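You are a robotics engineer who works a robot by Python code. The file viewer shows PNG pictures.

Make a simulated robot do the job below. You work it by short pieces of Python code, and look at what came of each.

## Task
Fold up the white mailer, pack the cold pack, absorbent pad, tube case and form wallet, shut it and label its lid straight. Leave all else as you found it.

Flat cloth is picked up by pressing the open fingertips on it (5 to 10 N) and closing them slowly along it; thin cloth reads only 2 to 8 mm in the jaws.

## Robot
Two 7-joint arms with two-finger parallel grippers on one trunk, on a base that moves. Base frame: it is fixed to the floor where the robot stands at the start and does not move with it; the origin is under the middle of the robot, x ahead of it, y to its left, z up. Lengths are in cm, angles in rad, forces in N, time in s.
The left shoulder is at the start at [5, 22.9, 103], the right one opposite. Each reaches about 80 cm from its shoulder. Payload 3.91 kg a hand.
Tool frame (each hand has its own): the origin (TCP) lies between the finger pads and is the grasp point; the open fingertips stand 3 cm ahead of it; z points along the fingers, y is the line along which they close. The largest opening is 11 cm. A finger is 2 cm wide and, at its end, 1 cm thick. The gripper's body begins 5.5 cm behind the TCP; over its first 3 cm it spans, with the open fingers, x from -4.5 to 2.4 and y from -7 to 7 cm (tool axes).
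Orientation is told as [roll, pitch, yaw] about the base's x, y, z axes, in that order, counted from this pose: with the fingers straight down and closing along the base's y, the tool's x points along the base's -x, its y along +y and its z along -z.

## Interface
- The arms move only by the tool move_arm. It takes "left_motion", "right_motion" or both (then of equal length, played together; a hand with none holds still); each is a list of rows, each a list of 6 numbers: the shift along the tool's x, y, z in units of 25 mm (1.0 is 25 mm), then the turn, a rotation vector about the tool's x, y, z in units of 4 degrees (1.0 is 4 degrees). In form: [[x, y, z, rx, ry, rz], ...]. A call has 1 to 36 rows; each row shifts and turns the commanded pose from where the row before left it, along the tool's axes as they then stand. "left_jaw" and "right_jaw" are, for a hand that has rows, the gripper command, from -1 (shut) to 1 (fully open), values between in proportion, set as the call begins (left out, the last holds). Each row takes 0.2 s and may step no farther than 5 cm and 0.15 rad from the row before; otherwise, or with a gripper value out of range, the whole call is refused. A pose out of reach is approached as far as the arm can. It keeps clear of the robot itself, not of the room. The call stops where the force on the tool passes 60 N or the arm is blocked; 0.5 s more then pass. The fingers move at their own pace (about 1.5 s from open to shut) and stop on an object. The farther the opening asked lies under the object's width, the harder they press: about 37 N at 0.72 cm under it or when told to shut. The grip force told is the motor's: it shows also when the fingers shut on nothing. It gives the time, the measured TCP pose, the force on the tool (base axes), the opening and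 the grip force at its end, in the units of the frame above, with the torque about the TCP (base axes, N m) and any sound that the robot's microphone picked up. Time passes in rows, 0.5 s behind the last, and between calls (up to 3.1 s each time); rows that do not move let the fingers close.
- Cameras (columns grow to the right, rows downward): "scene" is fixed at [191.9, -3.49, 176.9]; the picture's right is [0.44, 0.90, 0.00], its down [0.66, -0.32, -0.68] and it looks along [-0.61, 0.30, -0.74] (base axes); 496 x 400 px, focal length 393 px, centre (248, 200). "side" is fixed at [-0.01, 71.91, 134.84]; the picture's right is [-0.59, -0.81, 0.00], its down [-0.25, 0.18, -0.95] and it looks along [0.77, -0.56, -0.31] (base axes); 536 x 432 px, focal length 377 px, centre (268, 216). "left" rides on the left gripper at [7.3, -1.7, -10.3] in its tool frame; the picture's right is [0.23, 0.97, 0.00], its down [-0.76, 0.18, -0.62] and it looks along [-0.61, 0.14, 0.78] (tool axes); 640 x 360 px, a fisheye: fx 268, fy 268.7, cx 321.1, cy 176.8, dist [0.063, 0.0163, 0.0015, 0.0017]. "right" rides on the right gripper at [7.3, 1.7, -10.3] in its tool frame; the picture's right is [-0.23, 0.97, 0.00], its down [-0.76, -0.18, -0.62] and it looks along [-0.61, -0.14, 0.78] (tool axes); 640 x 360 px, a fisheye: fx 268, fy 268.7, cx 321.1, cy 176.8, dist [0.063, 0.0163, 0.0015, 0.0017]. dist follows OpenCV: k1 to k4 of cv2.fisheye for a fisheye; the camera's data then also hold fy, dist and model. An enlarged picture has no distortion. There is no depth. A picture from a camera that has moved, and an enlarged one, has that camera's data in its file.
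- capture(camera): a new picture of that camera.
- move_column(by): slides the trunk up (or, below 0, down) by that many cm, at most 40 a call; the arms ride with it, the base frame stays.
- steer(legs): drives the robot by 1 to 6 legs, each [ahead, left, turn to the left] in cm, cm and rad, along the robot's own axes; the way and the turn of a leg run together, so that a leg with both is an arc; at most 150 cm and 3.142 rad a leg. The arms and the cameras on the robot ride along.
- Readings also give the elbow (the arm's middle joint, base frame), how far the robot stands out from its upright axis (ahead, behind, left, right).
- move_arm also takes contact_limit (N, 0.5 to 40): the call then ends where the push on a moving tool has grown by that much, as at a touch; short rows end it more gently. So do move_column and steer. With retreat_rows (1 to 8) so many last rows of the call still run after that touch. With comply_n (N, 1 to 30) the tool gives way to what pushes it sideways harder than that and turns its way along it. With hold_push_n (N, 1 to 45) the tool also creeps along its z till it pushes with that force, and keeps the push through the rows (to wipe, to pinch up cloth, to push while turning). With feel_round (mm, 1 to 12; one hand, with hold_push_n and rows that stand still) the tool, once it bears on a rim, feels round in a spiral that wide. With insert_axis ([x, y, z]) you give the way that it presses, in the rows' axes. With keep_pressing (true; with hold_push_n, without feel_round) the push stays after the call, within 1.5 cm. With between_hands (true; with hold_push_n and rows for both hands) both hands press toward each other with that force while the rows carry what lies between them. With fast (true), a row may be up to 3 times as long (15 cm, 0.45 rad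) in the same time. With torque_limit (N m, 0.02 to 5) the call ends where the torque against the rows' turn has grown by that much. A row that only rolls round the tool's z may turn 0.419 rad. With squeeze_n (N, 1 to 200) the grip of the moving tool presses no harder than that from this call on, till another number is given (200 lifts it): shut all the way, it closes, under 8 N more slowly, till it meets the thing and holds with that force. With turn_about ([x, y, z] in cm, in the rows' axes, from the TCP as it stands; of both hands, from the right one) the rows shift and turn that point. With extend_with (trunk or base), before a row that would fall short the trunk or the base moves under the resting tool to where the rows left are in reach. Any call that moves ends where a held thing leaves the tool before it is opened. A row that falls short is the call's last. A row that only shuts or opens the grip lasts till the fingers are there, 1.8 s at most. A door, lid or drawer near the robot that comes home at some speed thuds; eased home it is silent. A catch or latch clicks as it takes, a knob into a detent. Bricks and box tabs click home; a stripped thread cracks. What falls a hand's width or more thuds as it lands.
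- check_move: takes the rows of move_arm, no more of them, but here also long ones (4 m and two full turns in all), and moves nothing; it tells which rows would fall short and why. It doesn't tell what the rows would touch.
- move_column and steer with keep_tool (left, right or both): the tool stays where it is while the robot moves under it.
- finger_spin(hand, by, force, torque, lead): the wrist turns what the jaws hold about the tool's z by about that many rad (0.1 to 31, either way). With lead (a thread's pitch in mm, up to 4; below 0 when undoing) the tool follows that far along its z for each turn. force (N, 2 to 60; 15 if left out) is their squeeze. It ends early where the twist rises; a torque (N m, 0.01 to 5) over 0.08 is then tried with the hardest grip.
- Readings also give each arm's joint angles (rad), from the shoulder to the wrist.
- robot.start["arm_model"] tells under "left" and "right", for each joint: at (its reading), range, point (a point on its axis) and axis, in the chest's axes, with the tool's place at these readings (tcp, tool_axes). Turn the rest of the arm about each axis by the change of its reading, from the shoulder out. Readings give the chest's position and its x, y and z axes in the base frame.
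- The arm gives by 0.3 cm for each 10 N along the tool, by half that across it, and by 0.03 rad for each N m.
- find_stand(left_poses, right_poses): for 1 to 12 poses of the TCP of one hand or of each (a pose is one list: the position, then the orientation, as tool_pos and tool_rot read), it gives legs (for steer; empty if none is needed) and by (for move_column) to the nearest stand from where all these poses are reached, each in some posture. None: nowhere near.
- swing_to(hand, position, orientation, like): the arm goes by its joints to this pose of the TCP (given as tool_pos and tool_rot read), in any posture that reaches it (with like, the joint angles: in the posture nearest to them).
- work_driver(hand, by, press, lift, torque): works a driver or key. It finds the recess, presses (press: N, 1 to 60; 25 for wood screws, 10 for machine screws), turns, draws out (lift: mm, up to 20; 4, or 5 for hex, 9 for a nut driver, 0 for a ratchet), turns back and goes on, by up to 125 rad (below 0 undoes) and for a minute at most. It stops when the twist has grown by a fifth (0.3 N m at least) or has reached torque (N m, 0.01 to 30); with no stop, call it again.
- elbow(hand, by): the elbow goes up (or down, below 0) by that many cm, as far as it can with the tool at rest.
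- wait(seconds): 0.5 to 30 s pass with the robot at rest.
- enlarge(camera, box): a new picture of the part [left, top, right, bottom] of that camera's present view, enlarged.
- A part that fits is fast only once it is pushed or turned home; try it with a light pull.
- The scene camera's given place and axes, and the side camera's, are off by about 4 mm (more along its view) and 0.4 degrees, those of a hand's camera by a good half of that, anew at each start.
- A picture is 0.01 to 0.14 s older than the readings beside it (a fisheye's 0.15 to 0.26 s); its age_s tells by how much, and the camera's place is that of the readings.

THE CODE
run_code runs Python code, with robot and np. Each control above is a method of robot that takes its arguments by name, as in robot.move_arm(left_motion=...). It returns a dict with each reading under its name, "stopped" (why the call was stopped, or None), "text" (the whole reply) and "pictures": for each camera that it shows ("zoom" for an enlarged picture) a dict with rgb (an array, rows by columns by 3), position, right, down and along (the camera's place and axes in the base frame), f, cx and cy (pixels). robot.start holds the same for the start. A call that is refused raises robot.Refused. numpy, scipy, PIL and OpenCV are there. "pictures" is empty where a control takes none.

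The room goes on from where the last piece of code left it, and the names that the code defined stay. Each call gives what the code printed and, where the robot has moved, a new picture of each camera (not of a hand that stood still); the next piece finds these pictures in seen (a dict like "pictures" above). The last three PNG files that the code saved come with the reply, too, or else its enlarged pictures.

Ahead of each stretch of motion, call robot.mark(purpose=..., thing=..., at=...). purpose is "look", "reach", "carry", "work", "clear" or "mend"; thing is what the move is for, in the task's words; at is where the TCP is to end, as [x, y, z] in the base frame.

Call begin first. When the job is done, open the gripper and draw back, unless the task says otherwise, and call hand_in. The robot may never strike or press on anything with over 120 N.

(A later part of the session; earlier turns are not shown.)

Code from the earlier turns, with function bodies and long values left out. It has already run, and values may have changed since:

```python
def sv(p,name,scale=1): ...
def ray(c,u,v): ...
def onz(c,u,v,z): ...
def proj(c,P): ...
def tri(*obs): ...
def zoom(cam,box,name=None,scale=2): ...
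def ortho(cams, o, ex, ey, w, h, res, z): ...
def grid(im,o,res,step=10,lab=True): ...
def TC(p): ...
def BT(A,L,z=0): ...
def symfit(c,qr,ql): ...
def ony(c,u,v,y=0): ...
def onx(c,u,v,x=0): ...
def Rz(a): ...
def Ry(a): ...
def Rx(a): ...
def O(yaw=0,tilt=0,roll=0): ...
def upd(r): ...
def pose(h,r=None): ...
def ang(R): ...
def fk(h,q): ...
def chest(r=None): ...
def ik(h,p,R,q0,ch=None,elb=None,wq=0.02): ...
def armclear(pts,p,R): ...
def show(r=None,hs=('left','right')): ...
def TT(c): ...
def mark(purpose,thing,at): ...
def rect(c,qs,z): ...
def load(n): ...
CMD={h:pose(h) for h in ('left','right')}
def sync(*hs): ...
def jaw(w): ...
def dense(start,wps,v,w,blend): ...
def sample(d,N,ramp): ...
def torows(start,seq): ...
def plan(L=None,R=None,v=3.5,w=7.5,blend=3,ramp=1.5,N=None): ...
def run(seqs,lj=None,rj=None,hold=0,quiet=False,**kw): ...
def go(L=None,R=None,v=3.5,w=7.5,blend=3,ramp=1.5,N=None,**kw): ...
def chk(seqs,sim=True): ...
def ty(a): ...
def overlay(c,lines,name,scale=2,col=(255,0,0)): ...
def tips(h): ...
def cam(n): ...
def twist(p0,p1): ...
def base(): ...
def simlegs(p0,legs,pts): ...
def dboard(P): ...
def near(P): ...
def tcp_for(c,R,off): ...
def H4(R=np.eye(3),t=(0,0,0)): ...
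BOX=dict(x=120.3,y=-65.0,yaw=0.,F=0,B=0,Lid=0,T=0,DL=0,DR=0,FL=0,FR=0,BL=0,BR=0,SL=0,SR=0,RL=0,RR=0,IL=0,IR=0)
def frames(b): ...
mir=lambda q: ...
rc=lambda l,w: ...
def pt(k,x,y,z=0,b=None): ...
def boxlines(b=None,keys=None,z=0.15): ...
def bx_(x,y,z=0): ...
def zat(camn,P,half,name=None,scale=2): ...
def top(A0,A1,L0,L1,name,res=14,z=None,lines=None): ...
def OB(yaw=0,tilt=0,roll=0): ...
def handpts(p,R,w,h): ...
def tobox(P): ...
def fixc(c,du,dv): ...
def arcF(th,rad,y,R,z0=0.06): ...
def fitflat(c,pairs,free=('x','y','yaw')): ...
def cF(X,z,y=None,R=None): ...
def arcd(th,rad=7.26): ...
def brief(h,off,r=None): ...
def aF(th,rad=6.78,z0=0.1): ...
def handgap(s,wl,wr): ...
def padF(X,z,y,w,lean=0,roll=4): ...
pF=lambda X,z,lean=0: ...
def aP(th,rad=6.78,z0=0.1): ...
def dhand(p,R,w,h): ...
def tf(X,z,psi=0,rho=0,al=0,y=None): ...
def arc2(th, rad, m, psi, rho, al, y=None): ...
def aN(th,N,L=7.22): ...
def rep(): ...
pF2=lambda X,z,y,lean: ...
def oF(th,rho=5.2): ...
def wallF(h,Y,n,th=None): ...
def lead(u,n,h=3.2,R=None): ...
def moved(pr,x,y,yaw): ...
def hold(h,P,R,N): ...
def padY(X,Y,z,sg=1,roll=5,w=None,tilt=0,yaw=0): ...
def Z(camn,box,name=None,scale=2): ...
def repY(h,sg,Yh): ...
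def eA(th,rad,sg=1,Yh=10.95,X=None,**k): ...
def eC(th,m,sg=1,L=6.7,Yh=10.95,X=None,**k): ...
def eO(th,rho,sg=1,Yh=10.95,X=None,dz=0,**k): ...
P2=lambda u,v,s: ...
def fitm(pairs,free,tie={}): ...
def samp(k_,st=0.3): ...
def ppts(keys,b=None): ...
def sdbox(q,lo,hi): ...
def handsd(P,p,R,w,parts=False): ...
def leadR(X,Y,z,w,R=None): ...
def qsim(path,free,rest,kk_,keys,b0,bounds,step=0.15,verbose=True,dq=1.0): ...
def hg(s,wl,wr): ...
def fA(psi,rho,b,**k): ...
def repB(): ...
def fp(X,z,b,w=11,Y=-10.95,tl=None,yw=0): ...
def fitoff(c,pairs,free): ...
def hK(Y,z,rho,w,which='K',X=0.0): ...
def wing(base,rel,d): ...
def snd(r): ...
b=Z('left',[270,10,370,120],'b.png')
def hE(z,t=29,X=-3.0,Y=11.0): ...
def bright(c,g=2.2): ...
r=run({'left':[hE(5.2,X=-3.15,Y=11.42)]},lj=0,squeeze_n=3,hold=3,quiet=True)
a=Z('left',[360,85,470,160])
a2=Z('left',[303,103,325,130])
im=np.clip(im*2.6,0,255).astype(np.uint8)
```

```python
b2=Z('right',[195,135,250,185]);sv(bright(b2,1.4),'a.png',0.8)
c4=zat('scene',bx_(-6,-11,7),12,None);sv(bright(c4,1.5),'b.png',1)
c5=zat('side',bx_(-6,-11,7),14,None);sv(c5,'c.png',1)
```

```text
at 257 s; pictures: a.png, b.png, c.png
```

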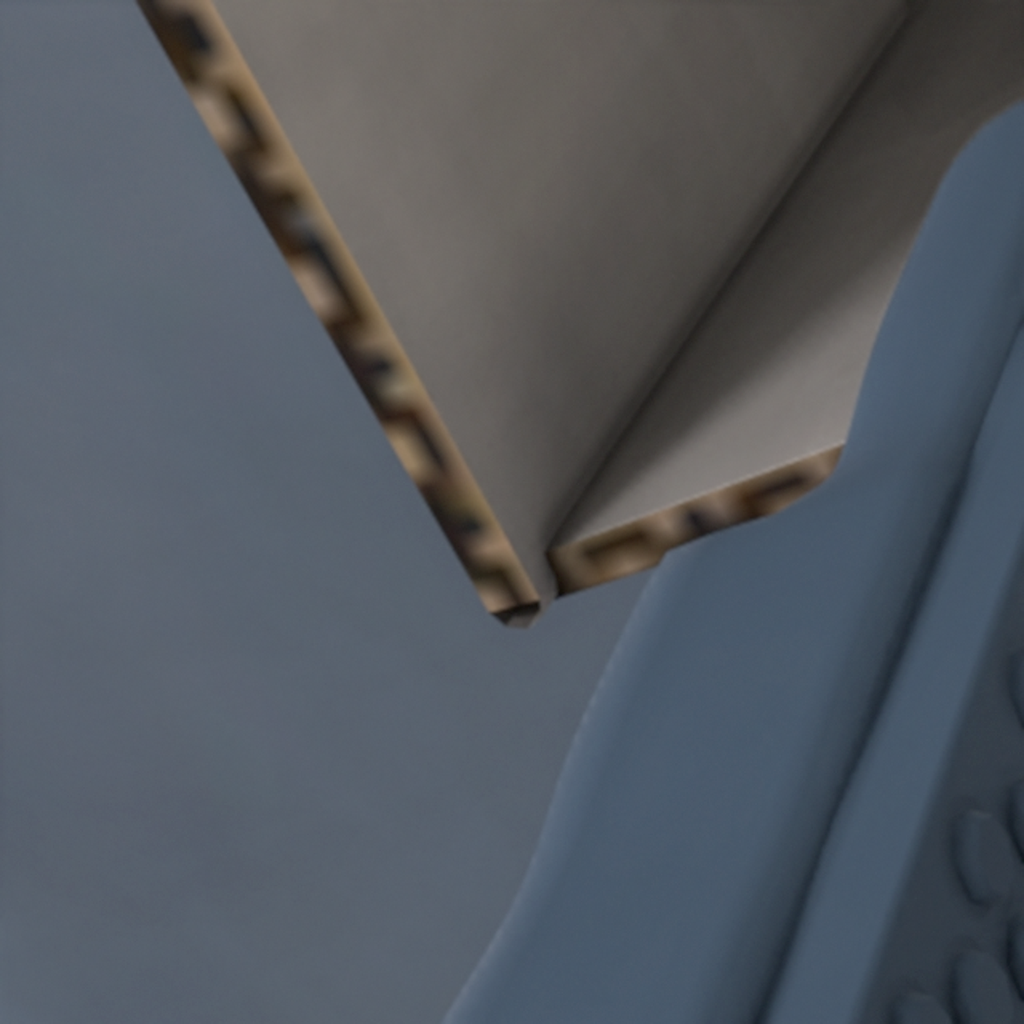

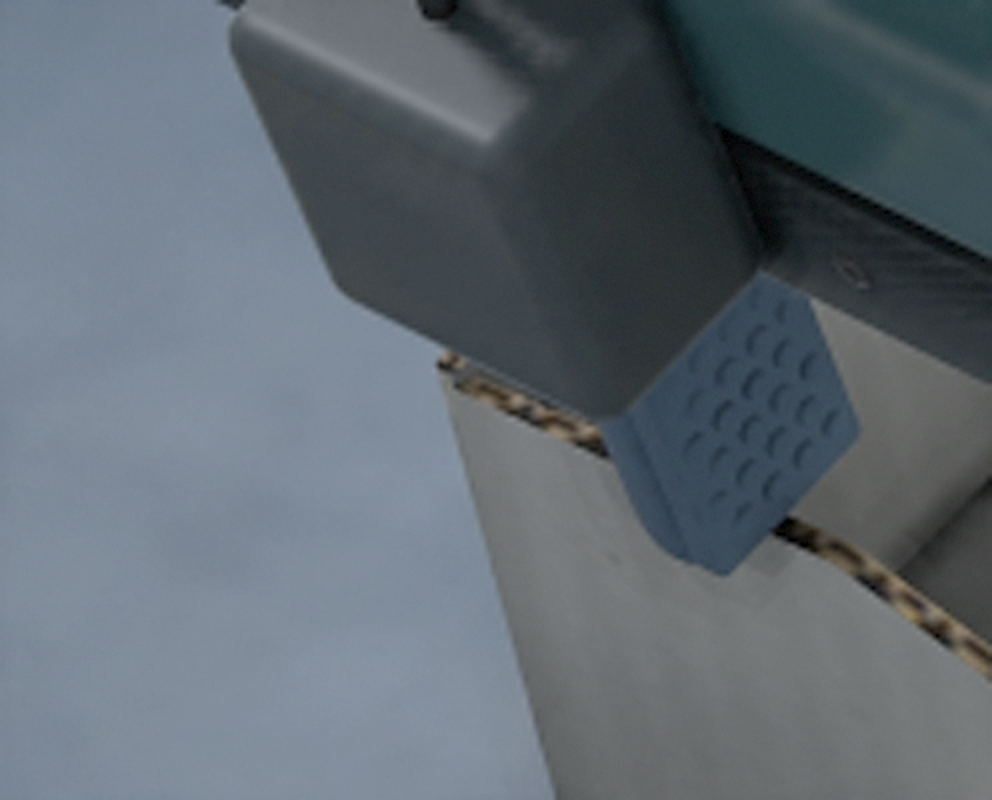

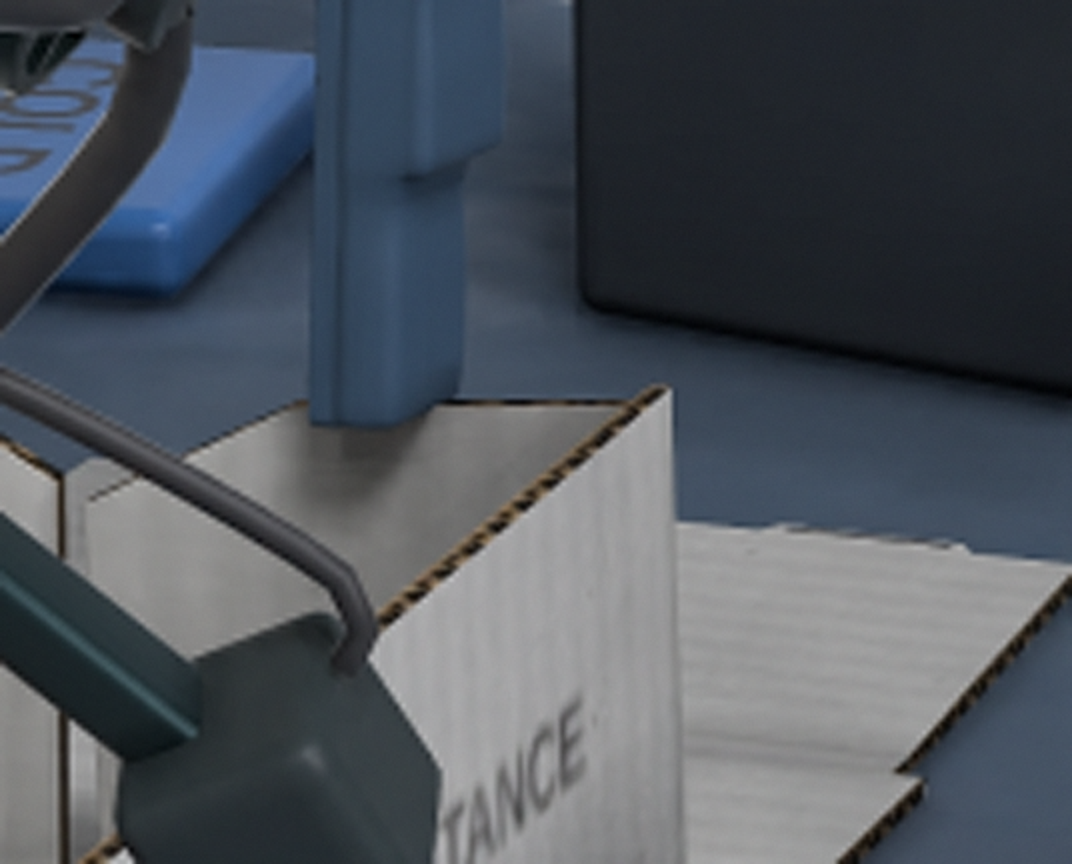

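```python
r=run({'left':[hE(z,t=t,X=-3.2,Y=Y) for z,t,Y in ((5.05,30,11.45),(4.9,31,11.48),(4.75,32,11.5),(4.6,32,11.53))]},hold=3,quiet=True);brief('left',[2.4,0,-5.5]);print(snd(r),r['left_grip_force'],tobox(pose('left')[0]+pose('left')[1]@[1,0,3]));repB()
a=Z('left',[360,85,470,160]);sv(a,'a.png',0.7)
```

```text
left at [-3.11 11.    7.23] cmd [-3.2  11.53  4.6 ] F [ 1.67  0.77 47.2 ] M [0.26 2.79 0.37] w 0.98  []
[] 4.7 [ 2.18 10.96  0.43]
 far [  2.91 -10.84   6.92] near [ -3.32 -10.51   6.94] psi 122.1 rad 7.99 N 19.5 T 10.9 F [-1.12  1.18 22.3 ] M [-0.01  0.43  0.01] w 6.24
at 258 s; pictures: scene, side, a.png
```

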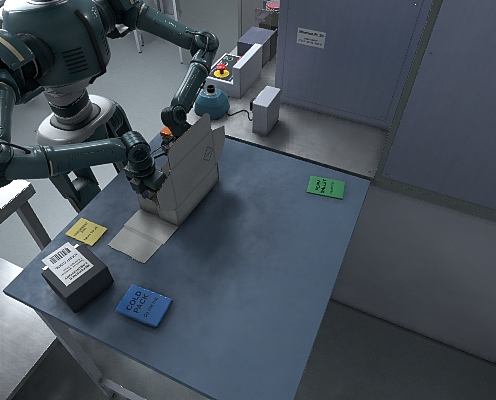

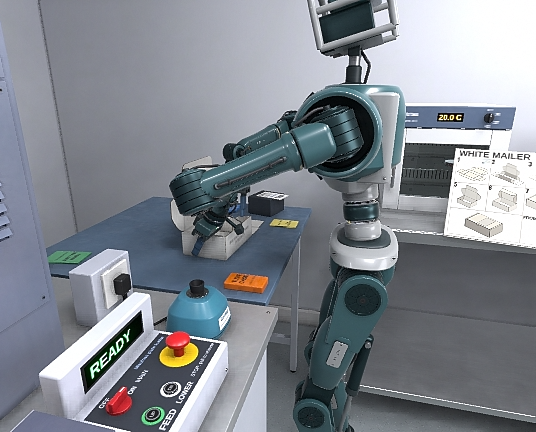

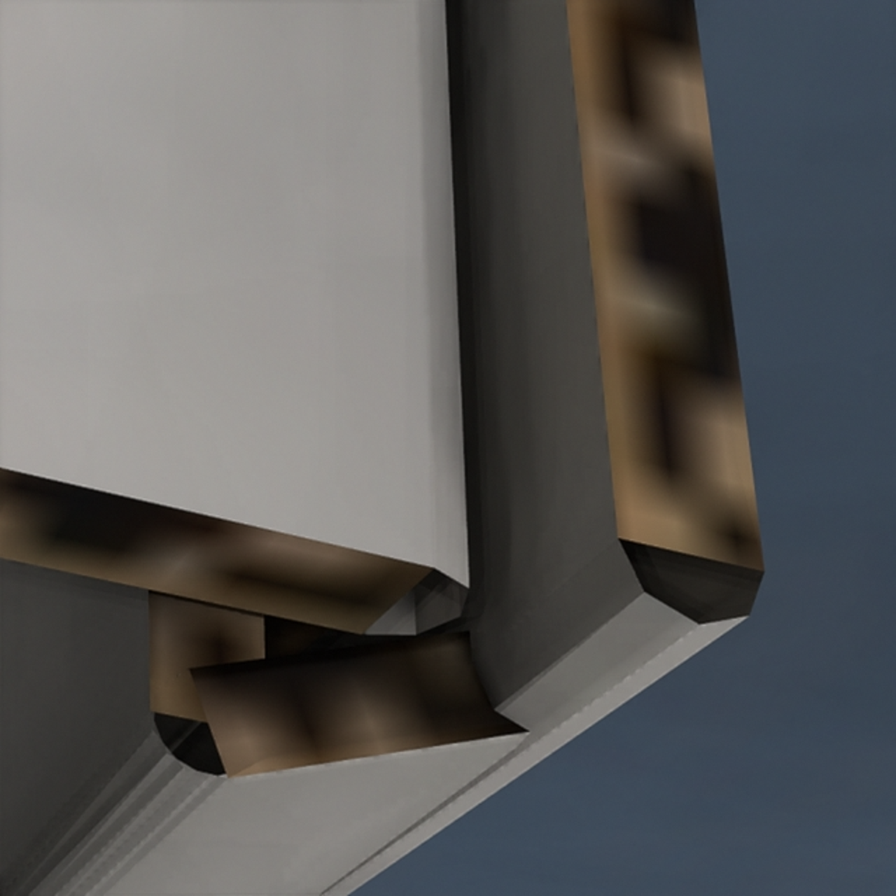

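```python
a=Z('left',[295,180,385,245]);sv(bright(a,1.6),'a.png',0.9)
c=zat('side',bx_(-3,11,5),42,'c.png')
```

```text
at 258 s; pictures: a.png, c.png
```

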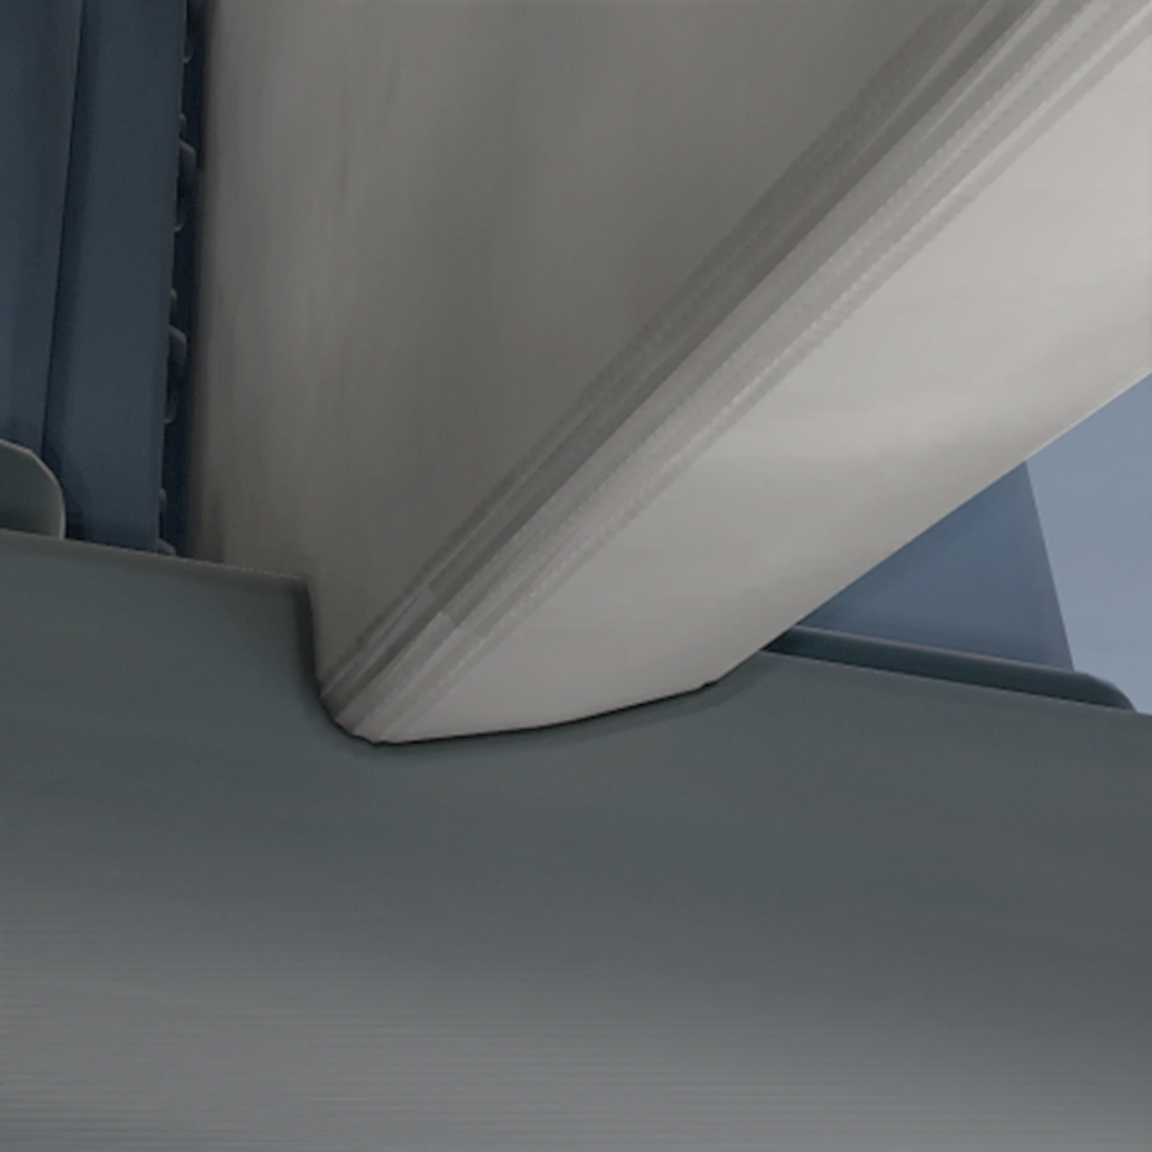

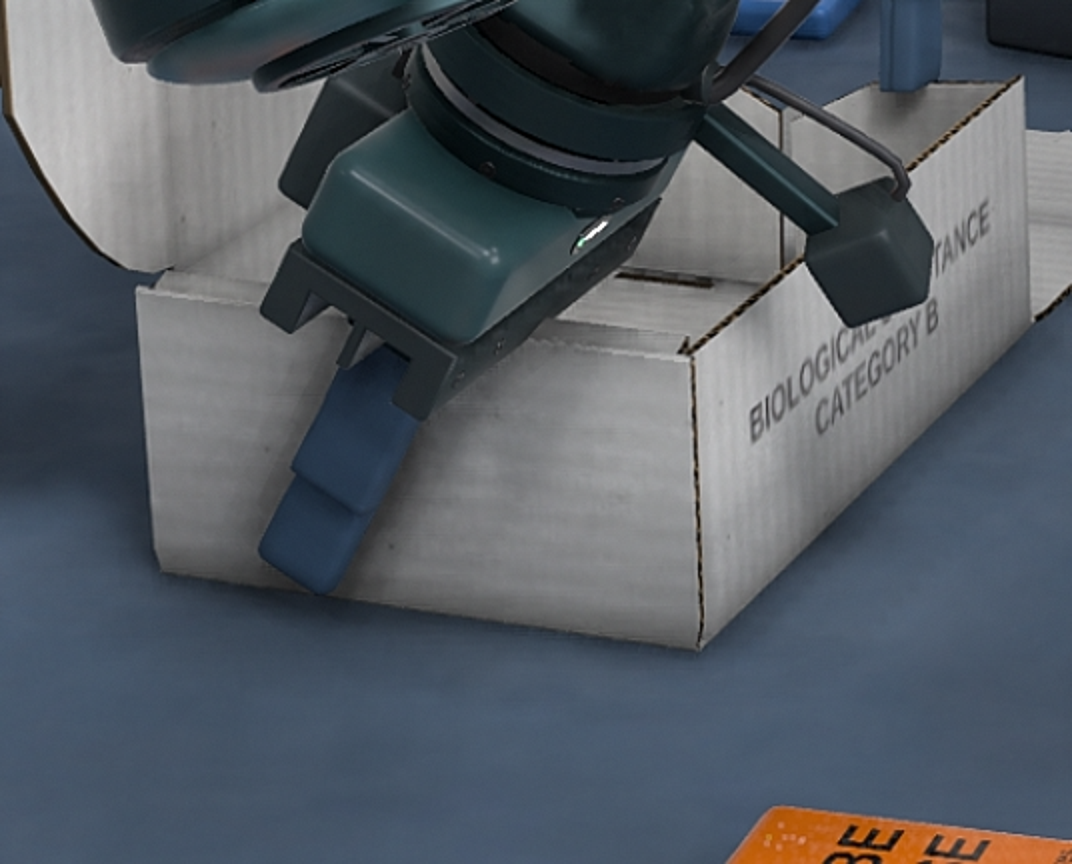

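```python
mark('mend','white mailer: left inner wall',hE(7.8)[0])
r=run({'left':[hE(z,t=t,X=X,Y=Y) for z,t,X,Y in ((5.4,31,-3.15,11.4),(6.3,30,-3.05,11.25),(7.2,29,-3,11.1),(7.85,29,-3,11.05))]},hold=1,quiet=True);brief('left',[2.4,0,-5.5]);print(snd(r),r['left_grip_force']);repB()
a=Z('left',[360,85,470,160]);sv(a,'a.png',0.7)
a2=Z('left',[303,103,325,130]);im=a2['rgb'].astype(float);im=np.clip(im*2.6,0,255).astype(np.uint8);sv(im[300:900,400:900],'b.png',1.8)
```

```text
left at [-3.07 11.04  7.99] cmd [-3.   11.05  7.85] F [-1.19  1.6  -0.7 ] M [0.23 0.37 0.21] w 0.94  []
[] 4.8
 far [  2.91 -10.88   6.9 ] near [ -3.32 -10.57   6.93] psi 122.1 rad 7.97 N 23.9 T 8.1 F [-5.84 -1.95 24.6 ] M [-0.06  0.3  -0.01] w 6.24
at 260 s; pictures: scene, left, side, a.png, b.png
```

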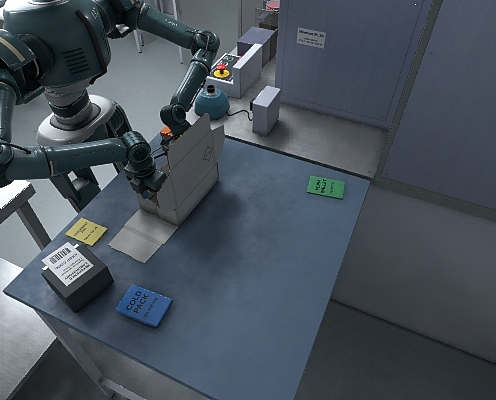

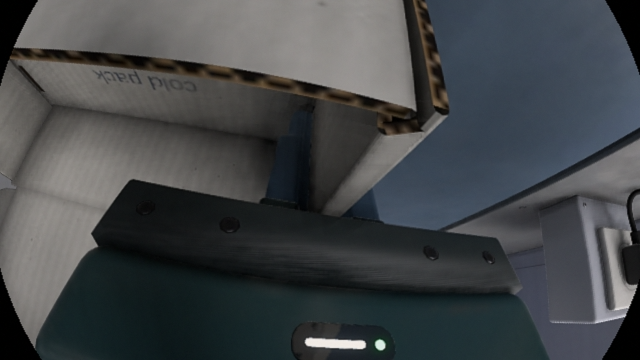

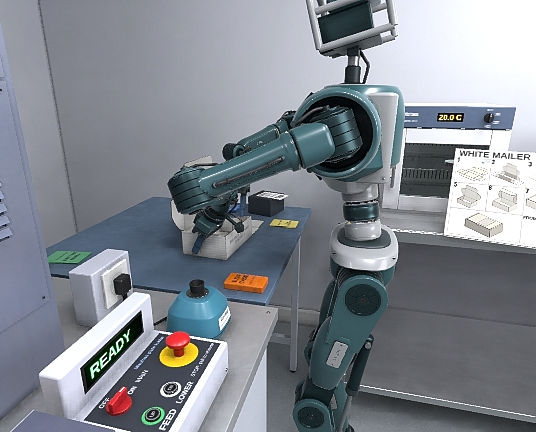

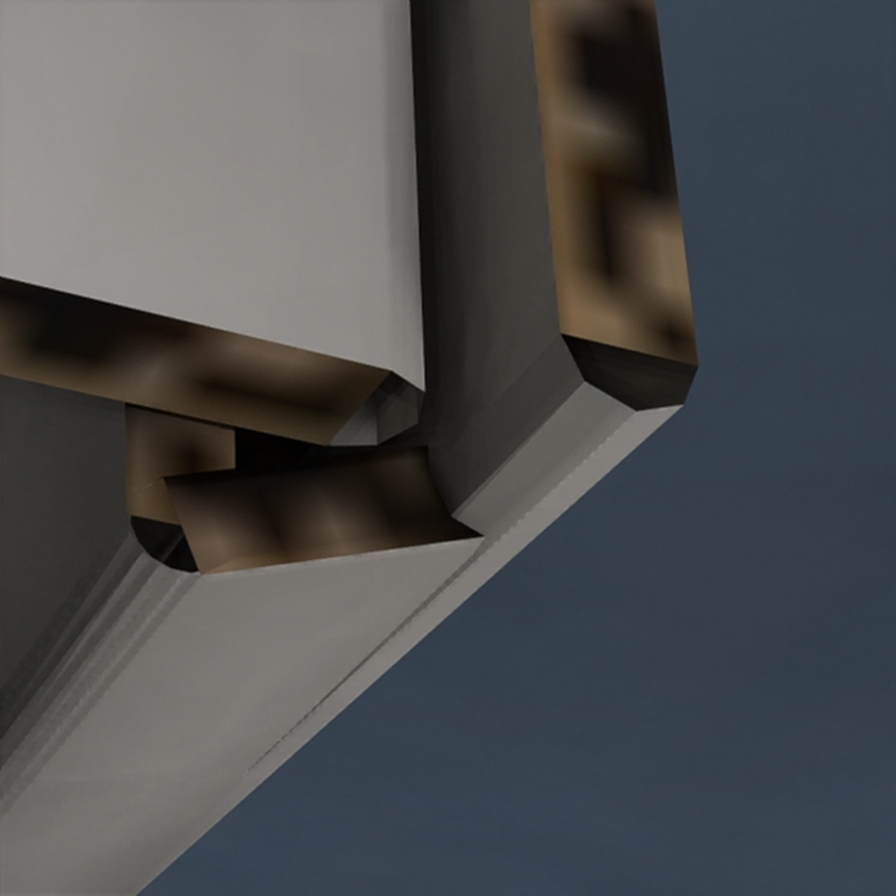

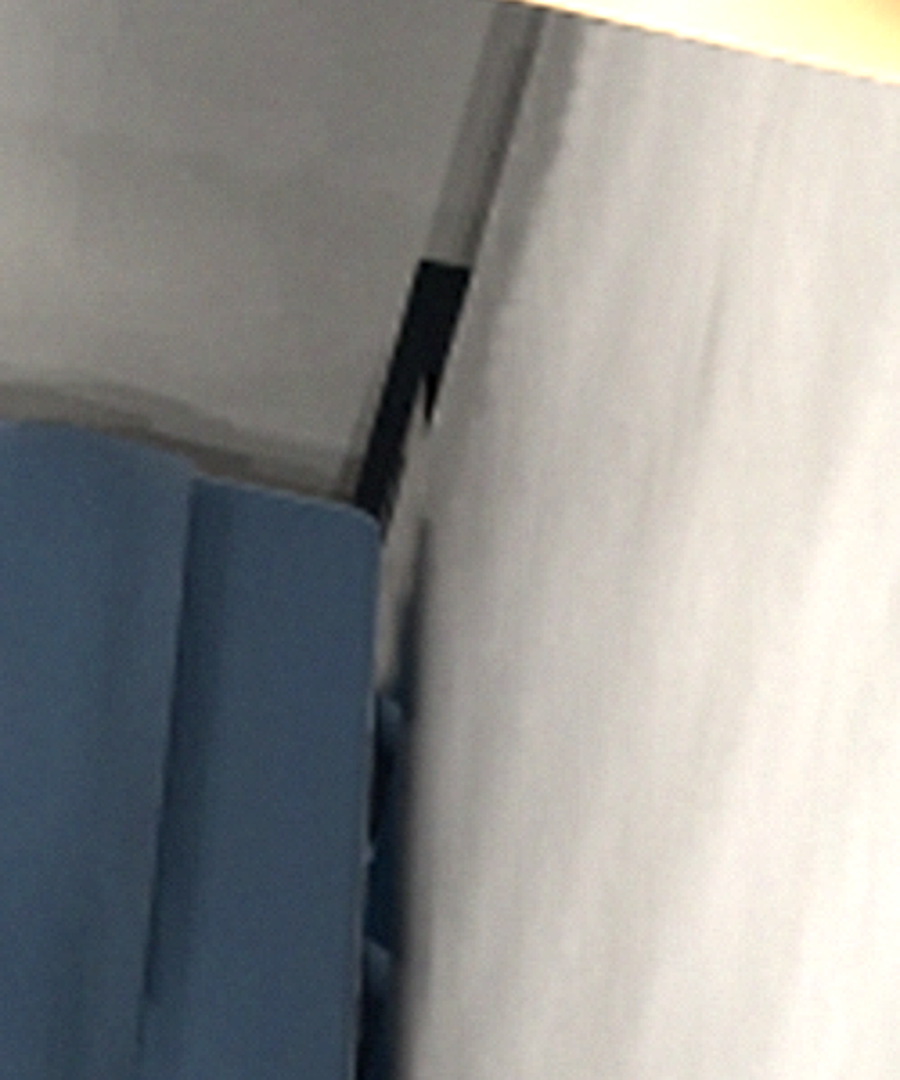

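```python
c5=zat('side',bx_(6.5,11,7),16,None);sv(c5,'a.png',1)
c4=zat('scene',bx_(7,10,6),16,None);sv(bright(c4,1.5),'b.png',1)
c3=zat('scene',bx_(7,0,12),60,None)
overlay(c3,boxlines(dict(BOX,B=90),keys=['B','Lid','DR','DL','T','SR'],z=-0.15),'c.png',scale=1.4)
```

```text
at 260 s; pictures: a.png, b.png, c.png
```

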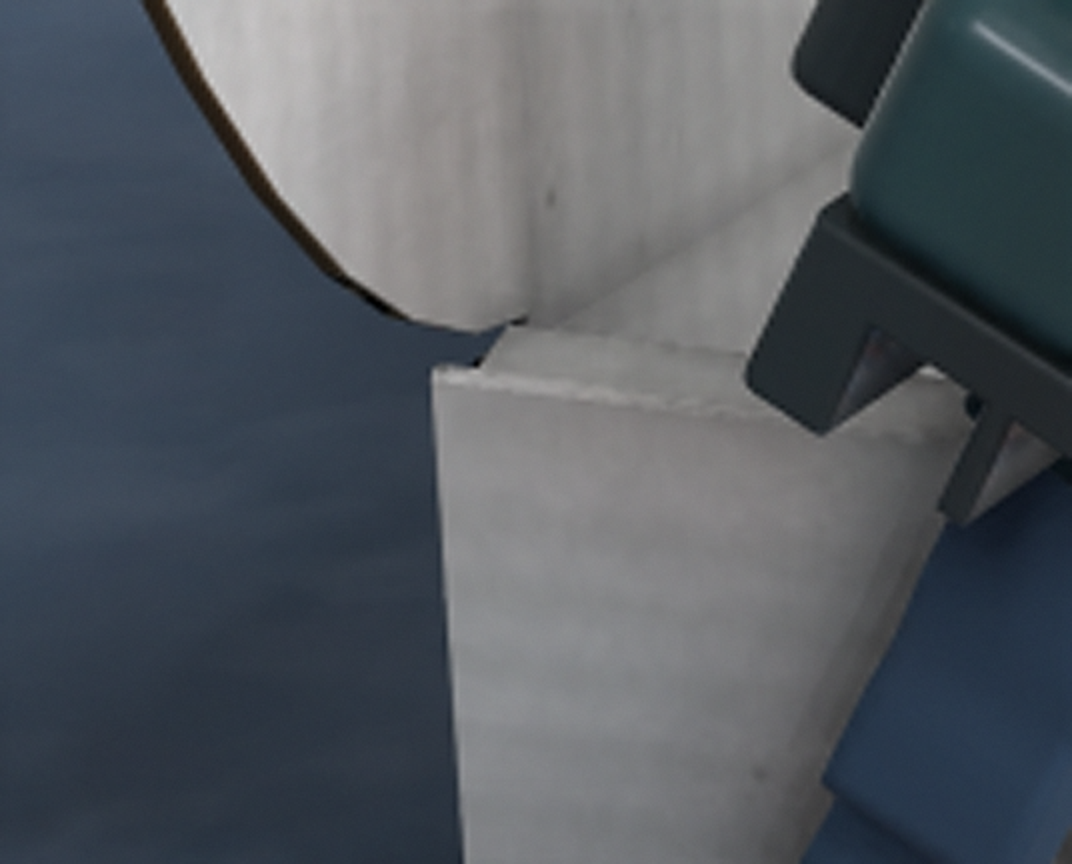

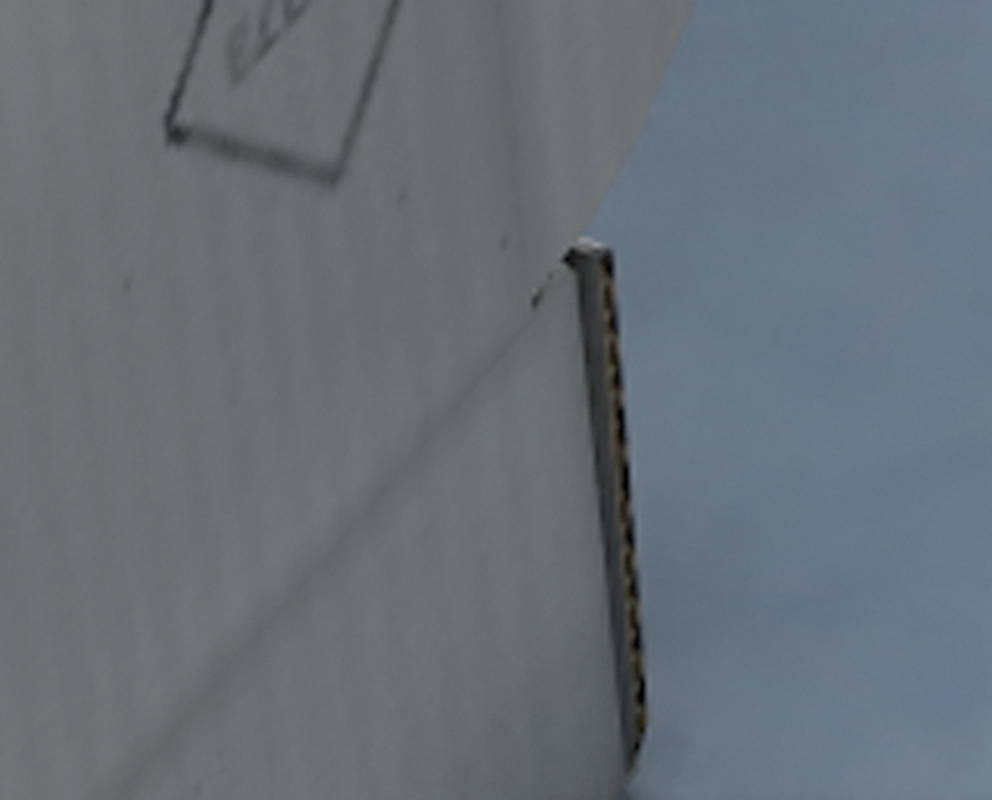

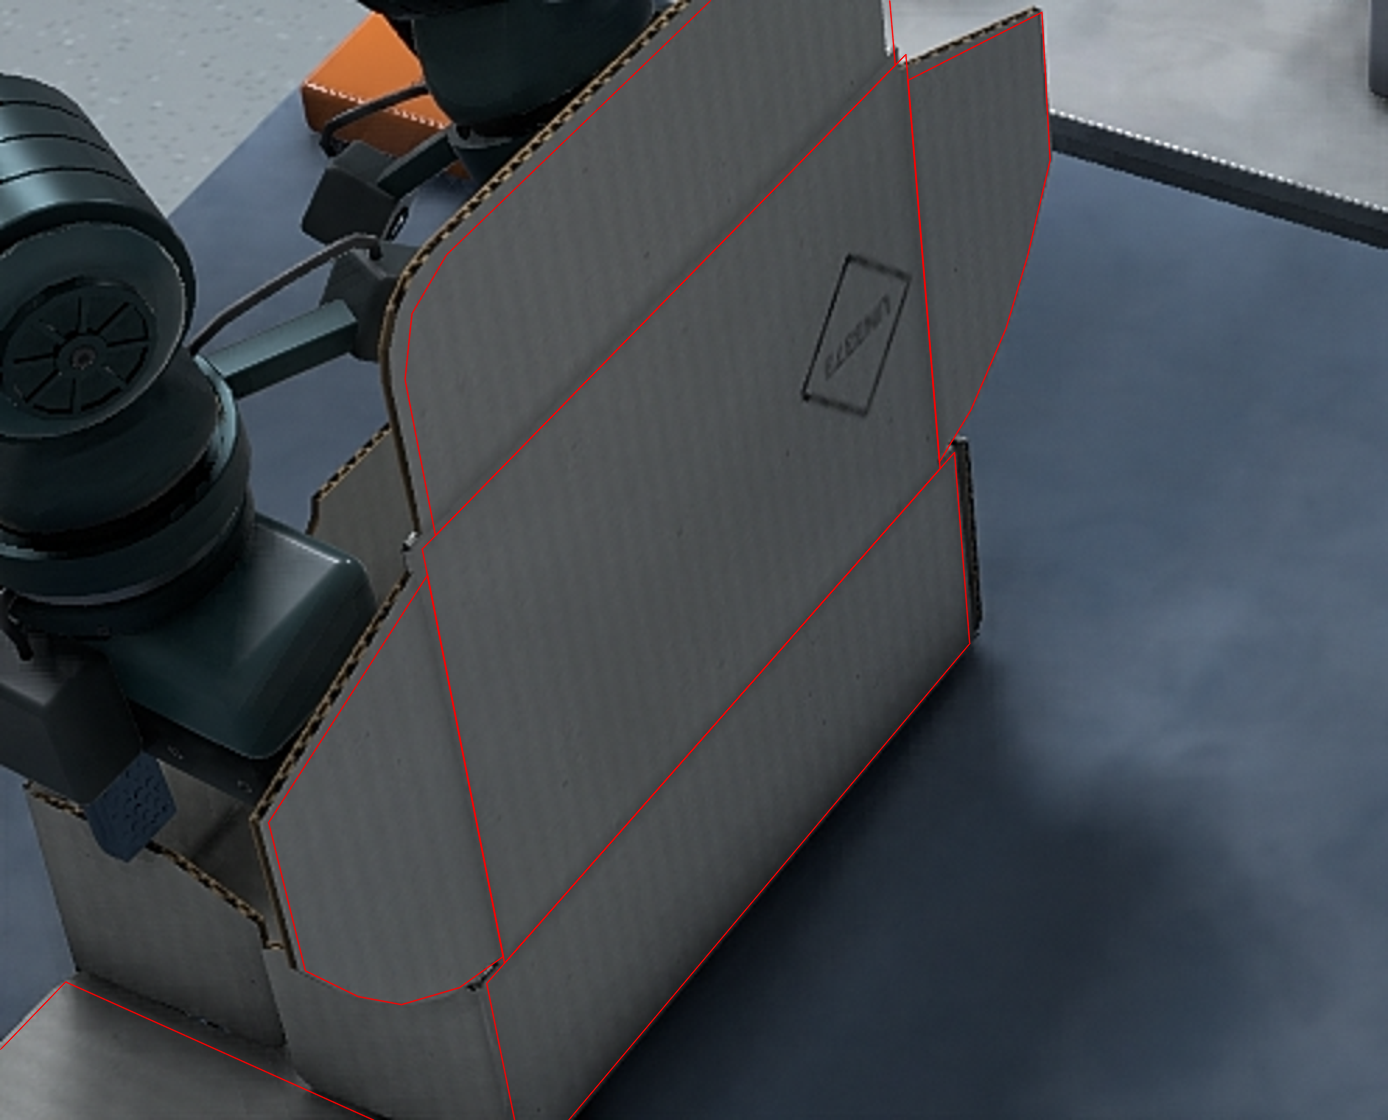

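```python
sL=[hE(z,t=t,X=X,Y=Y) for z,t,X,Y in ((7.85,29,-3,11.05),(7.85,29,-3,11.05),(7.3,29,-3,11.1),(6.8,29.5,-3.05,11.2),(6.3,30,-3.1,11.3),(5.9,30,-3.12,11.35),(5.6,30.5,-3.15,11.4))]
mark('work','white mailer: left inner wall',hE(7.45)[0])
r=run({'left':sL,'right':[CMD['right']]*len(sL)},rj=6.75,hold=2,quiet=True);brief('left',[2.4,0,-5.5]);print(snd(r),r['left_grip_force']);repB()
a=Z('left',[360,85,470,160]);sv(a,'a.png',0.7)
a2=Z('left',[303,103,325,130]);im=a2['rgb'].astype(float);im=np.clip(im*2.6,0,255).astype(np.uint8);sv(im[300:900,400:900],'b.png',1.4)
c4=zat('scene',bx_(7,10,6),16,None);sv(bright(c4,1.5),'c.png',.7)
```

```text
left at [-2.83 10.78  7.42] cmd [-3.15 11.4   5.6 ] F [ 3.11 -0.64 34.4 ] M [0.09 1.58 0.09] w 0.95  []
[] 3.2
 far [  3.34 -11.     7.14] near [ -3.44 -10.67   7.13] psi 118.6 rad 7.96 N 0.7 T 2.3 F [ 1.72 -0.87  1.7 ] M [-0.02 -0.07 -0.03] w 6.79
at 263 s; pictures: scene, right, left, side, a.png, b.png, c.png
```

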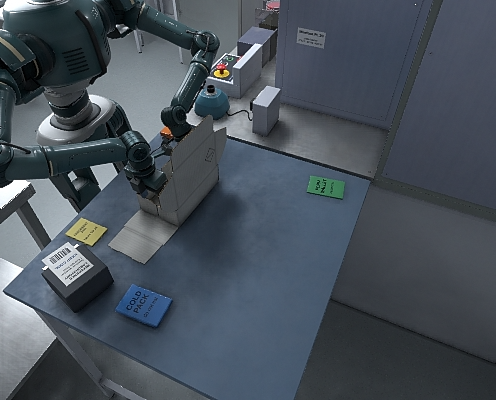

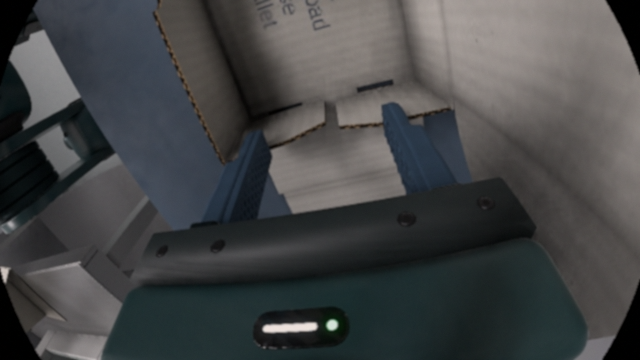

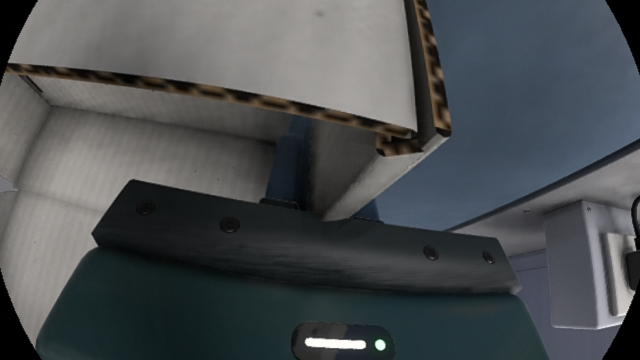

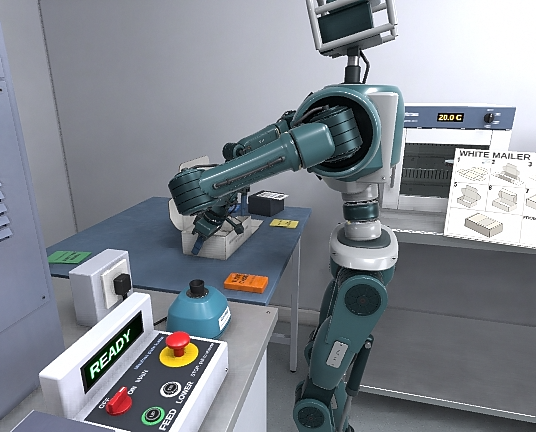

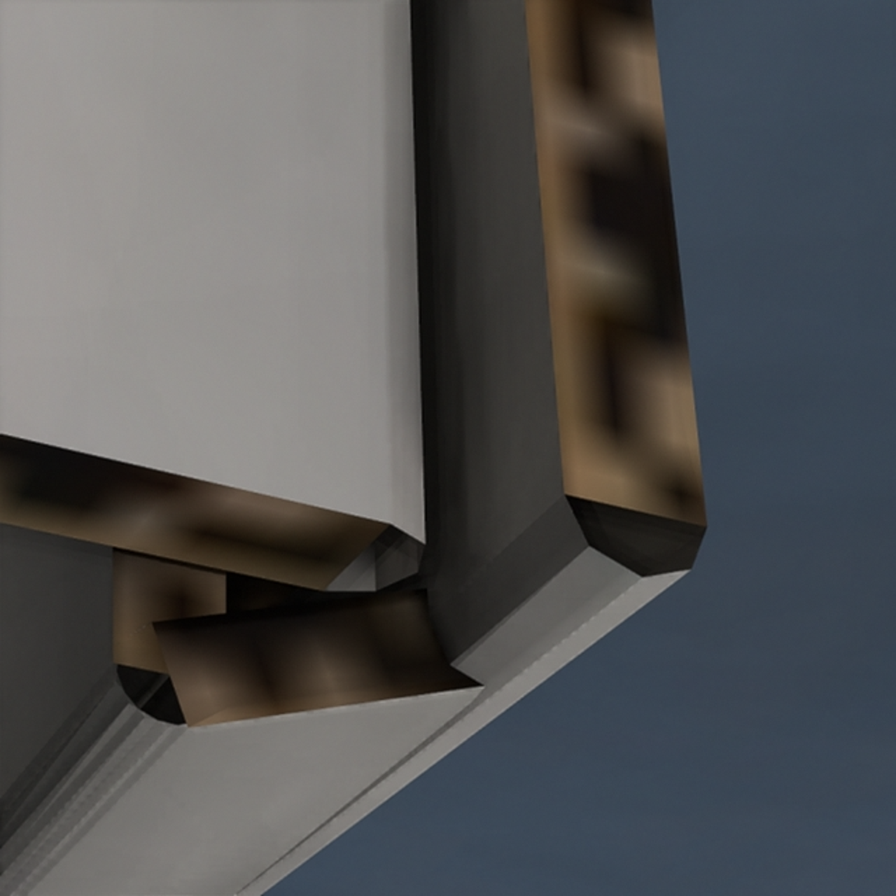

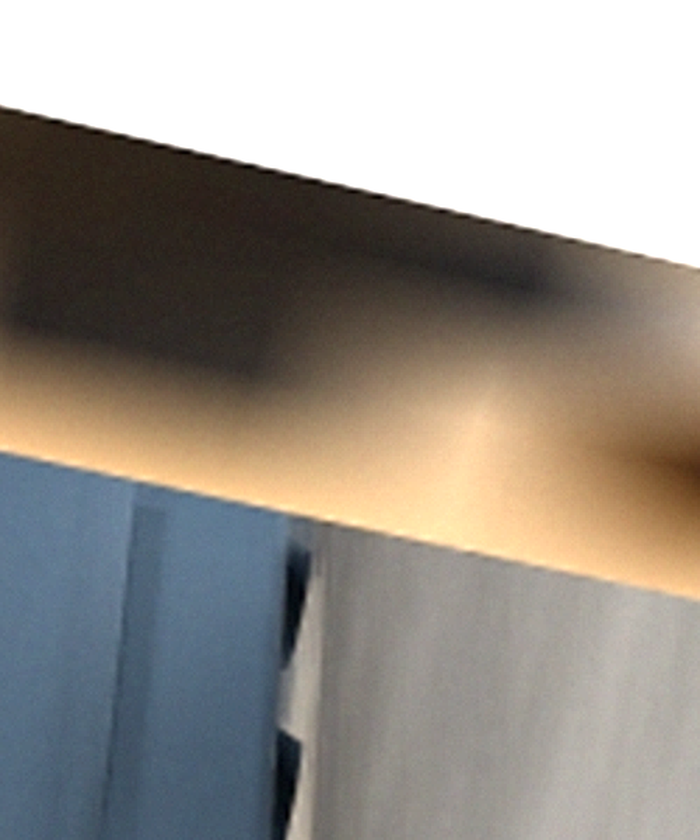

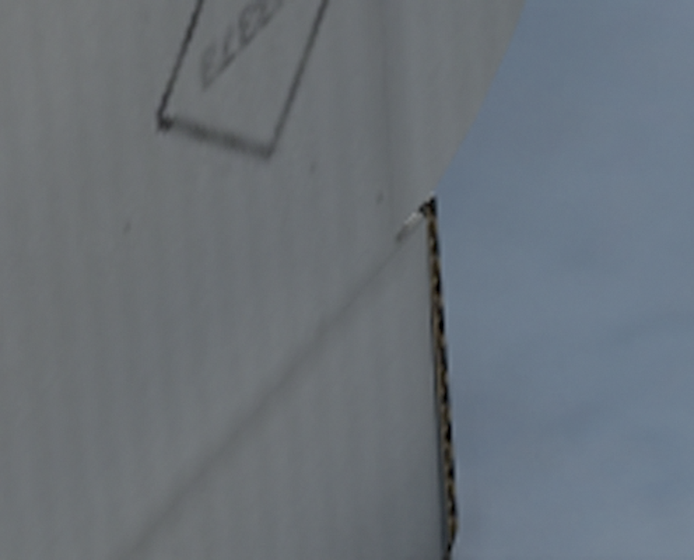

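```python
cA=zat('scene',bx_(3.5,-22.5,0),22,None);sv(bright(cA,1.5),'a.png',1.3)
cB=zat('scene',bx_(5,-14,0),22,None);sv(bright(cB,1.5),'b.png',1.3)
cC=Z('right',[240,140,420,225]);sv(bright(cC,1.2),'c.png',1)
```

```text
at 263 s; pictures: a.png, b.png, c.png
```

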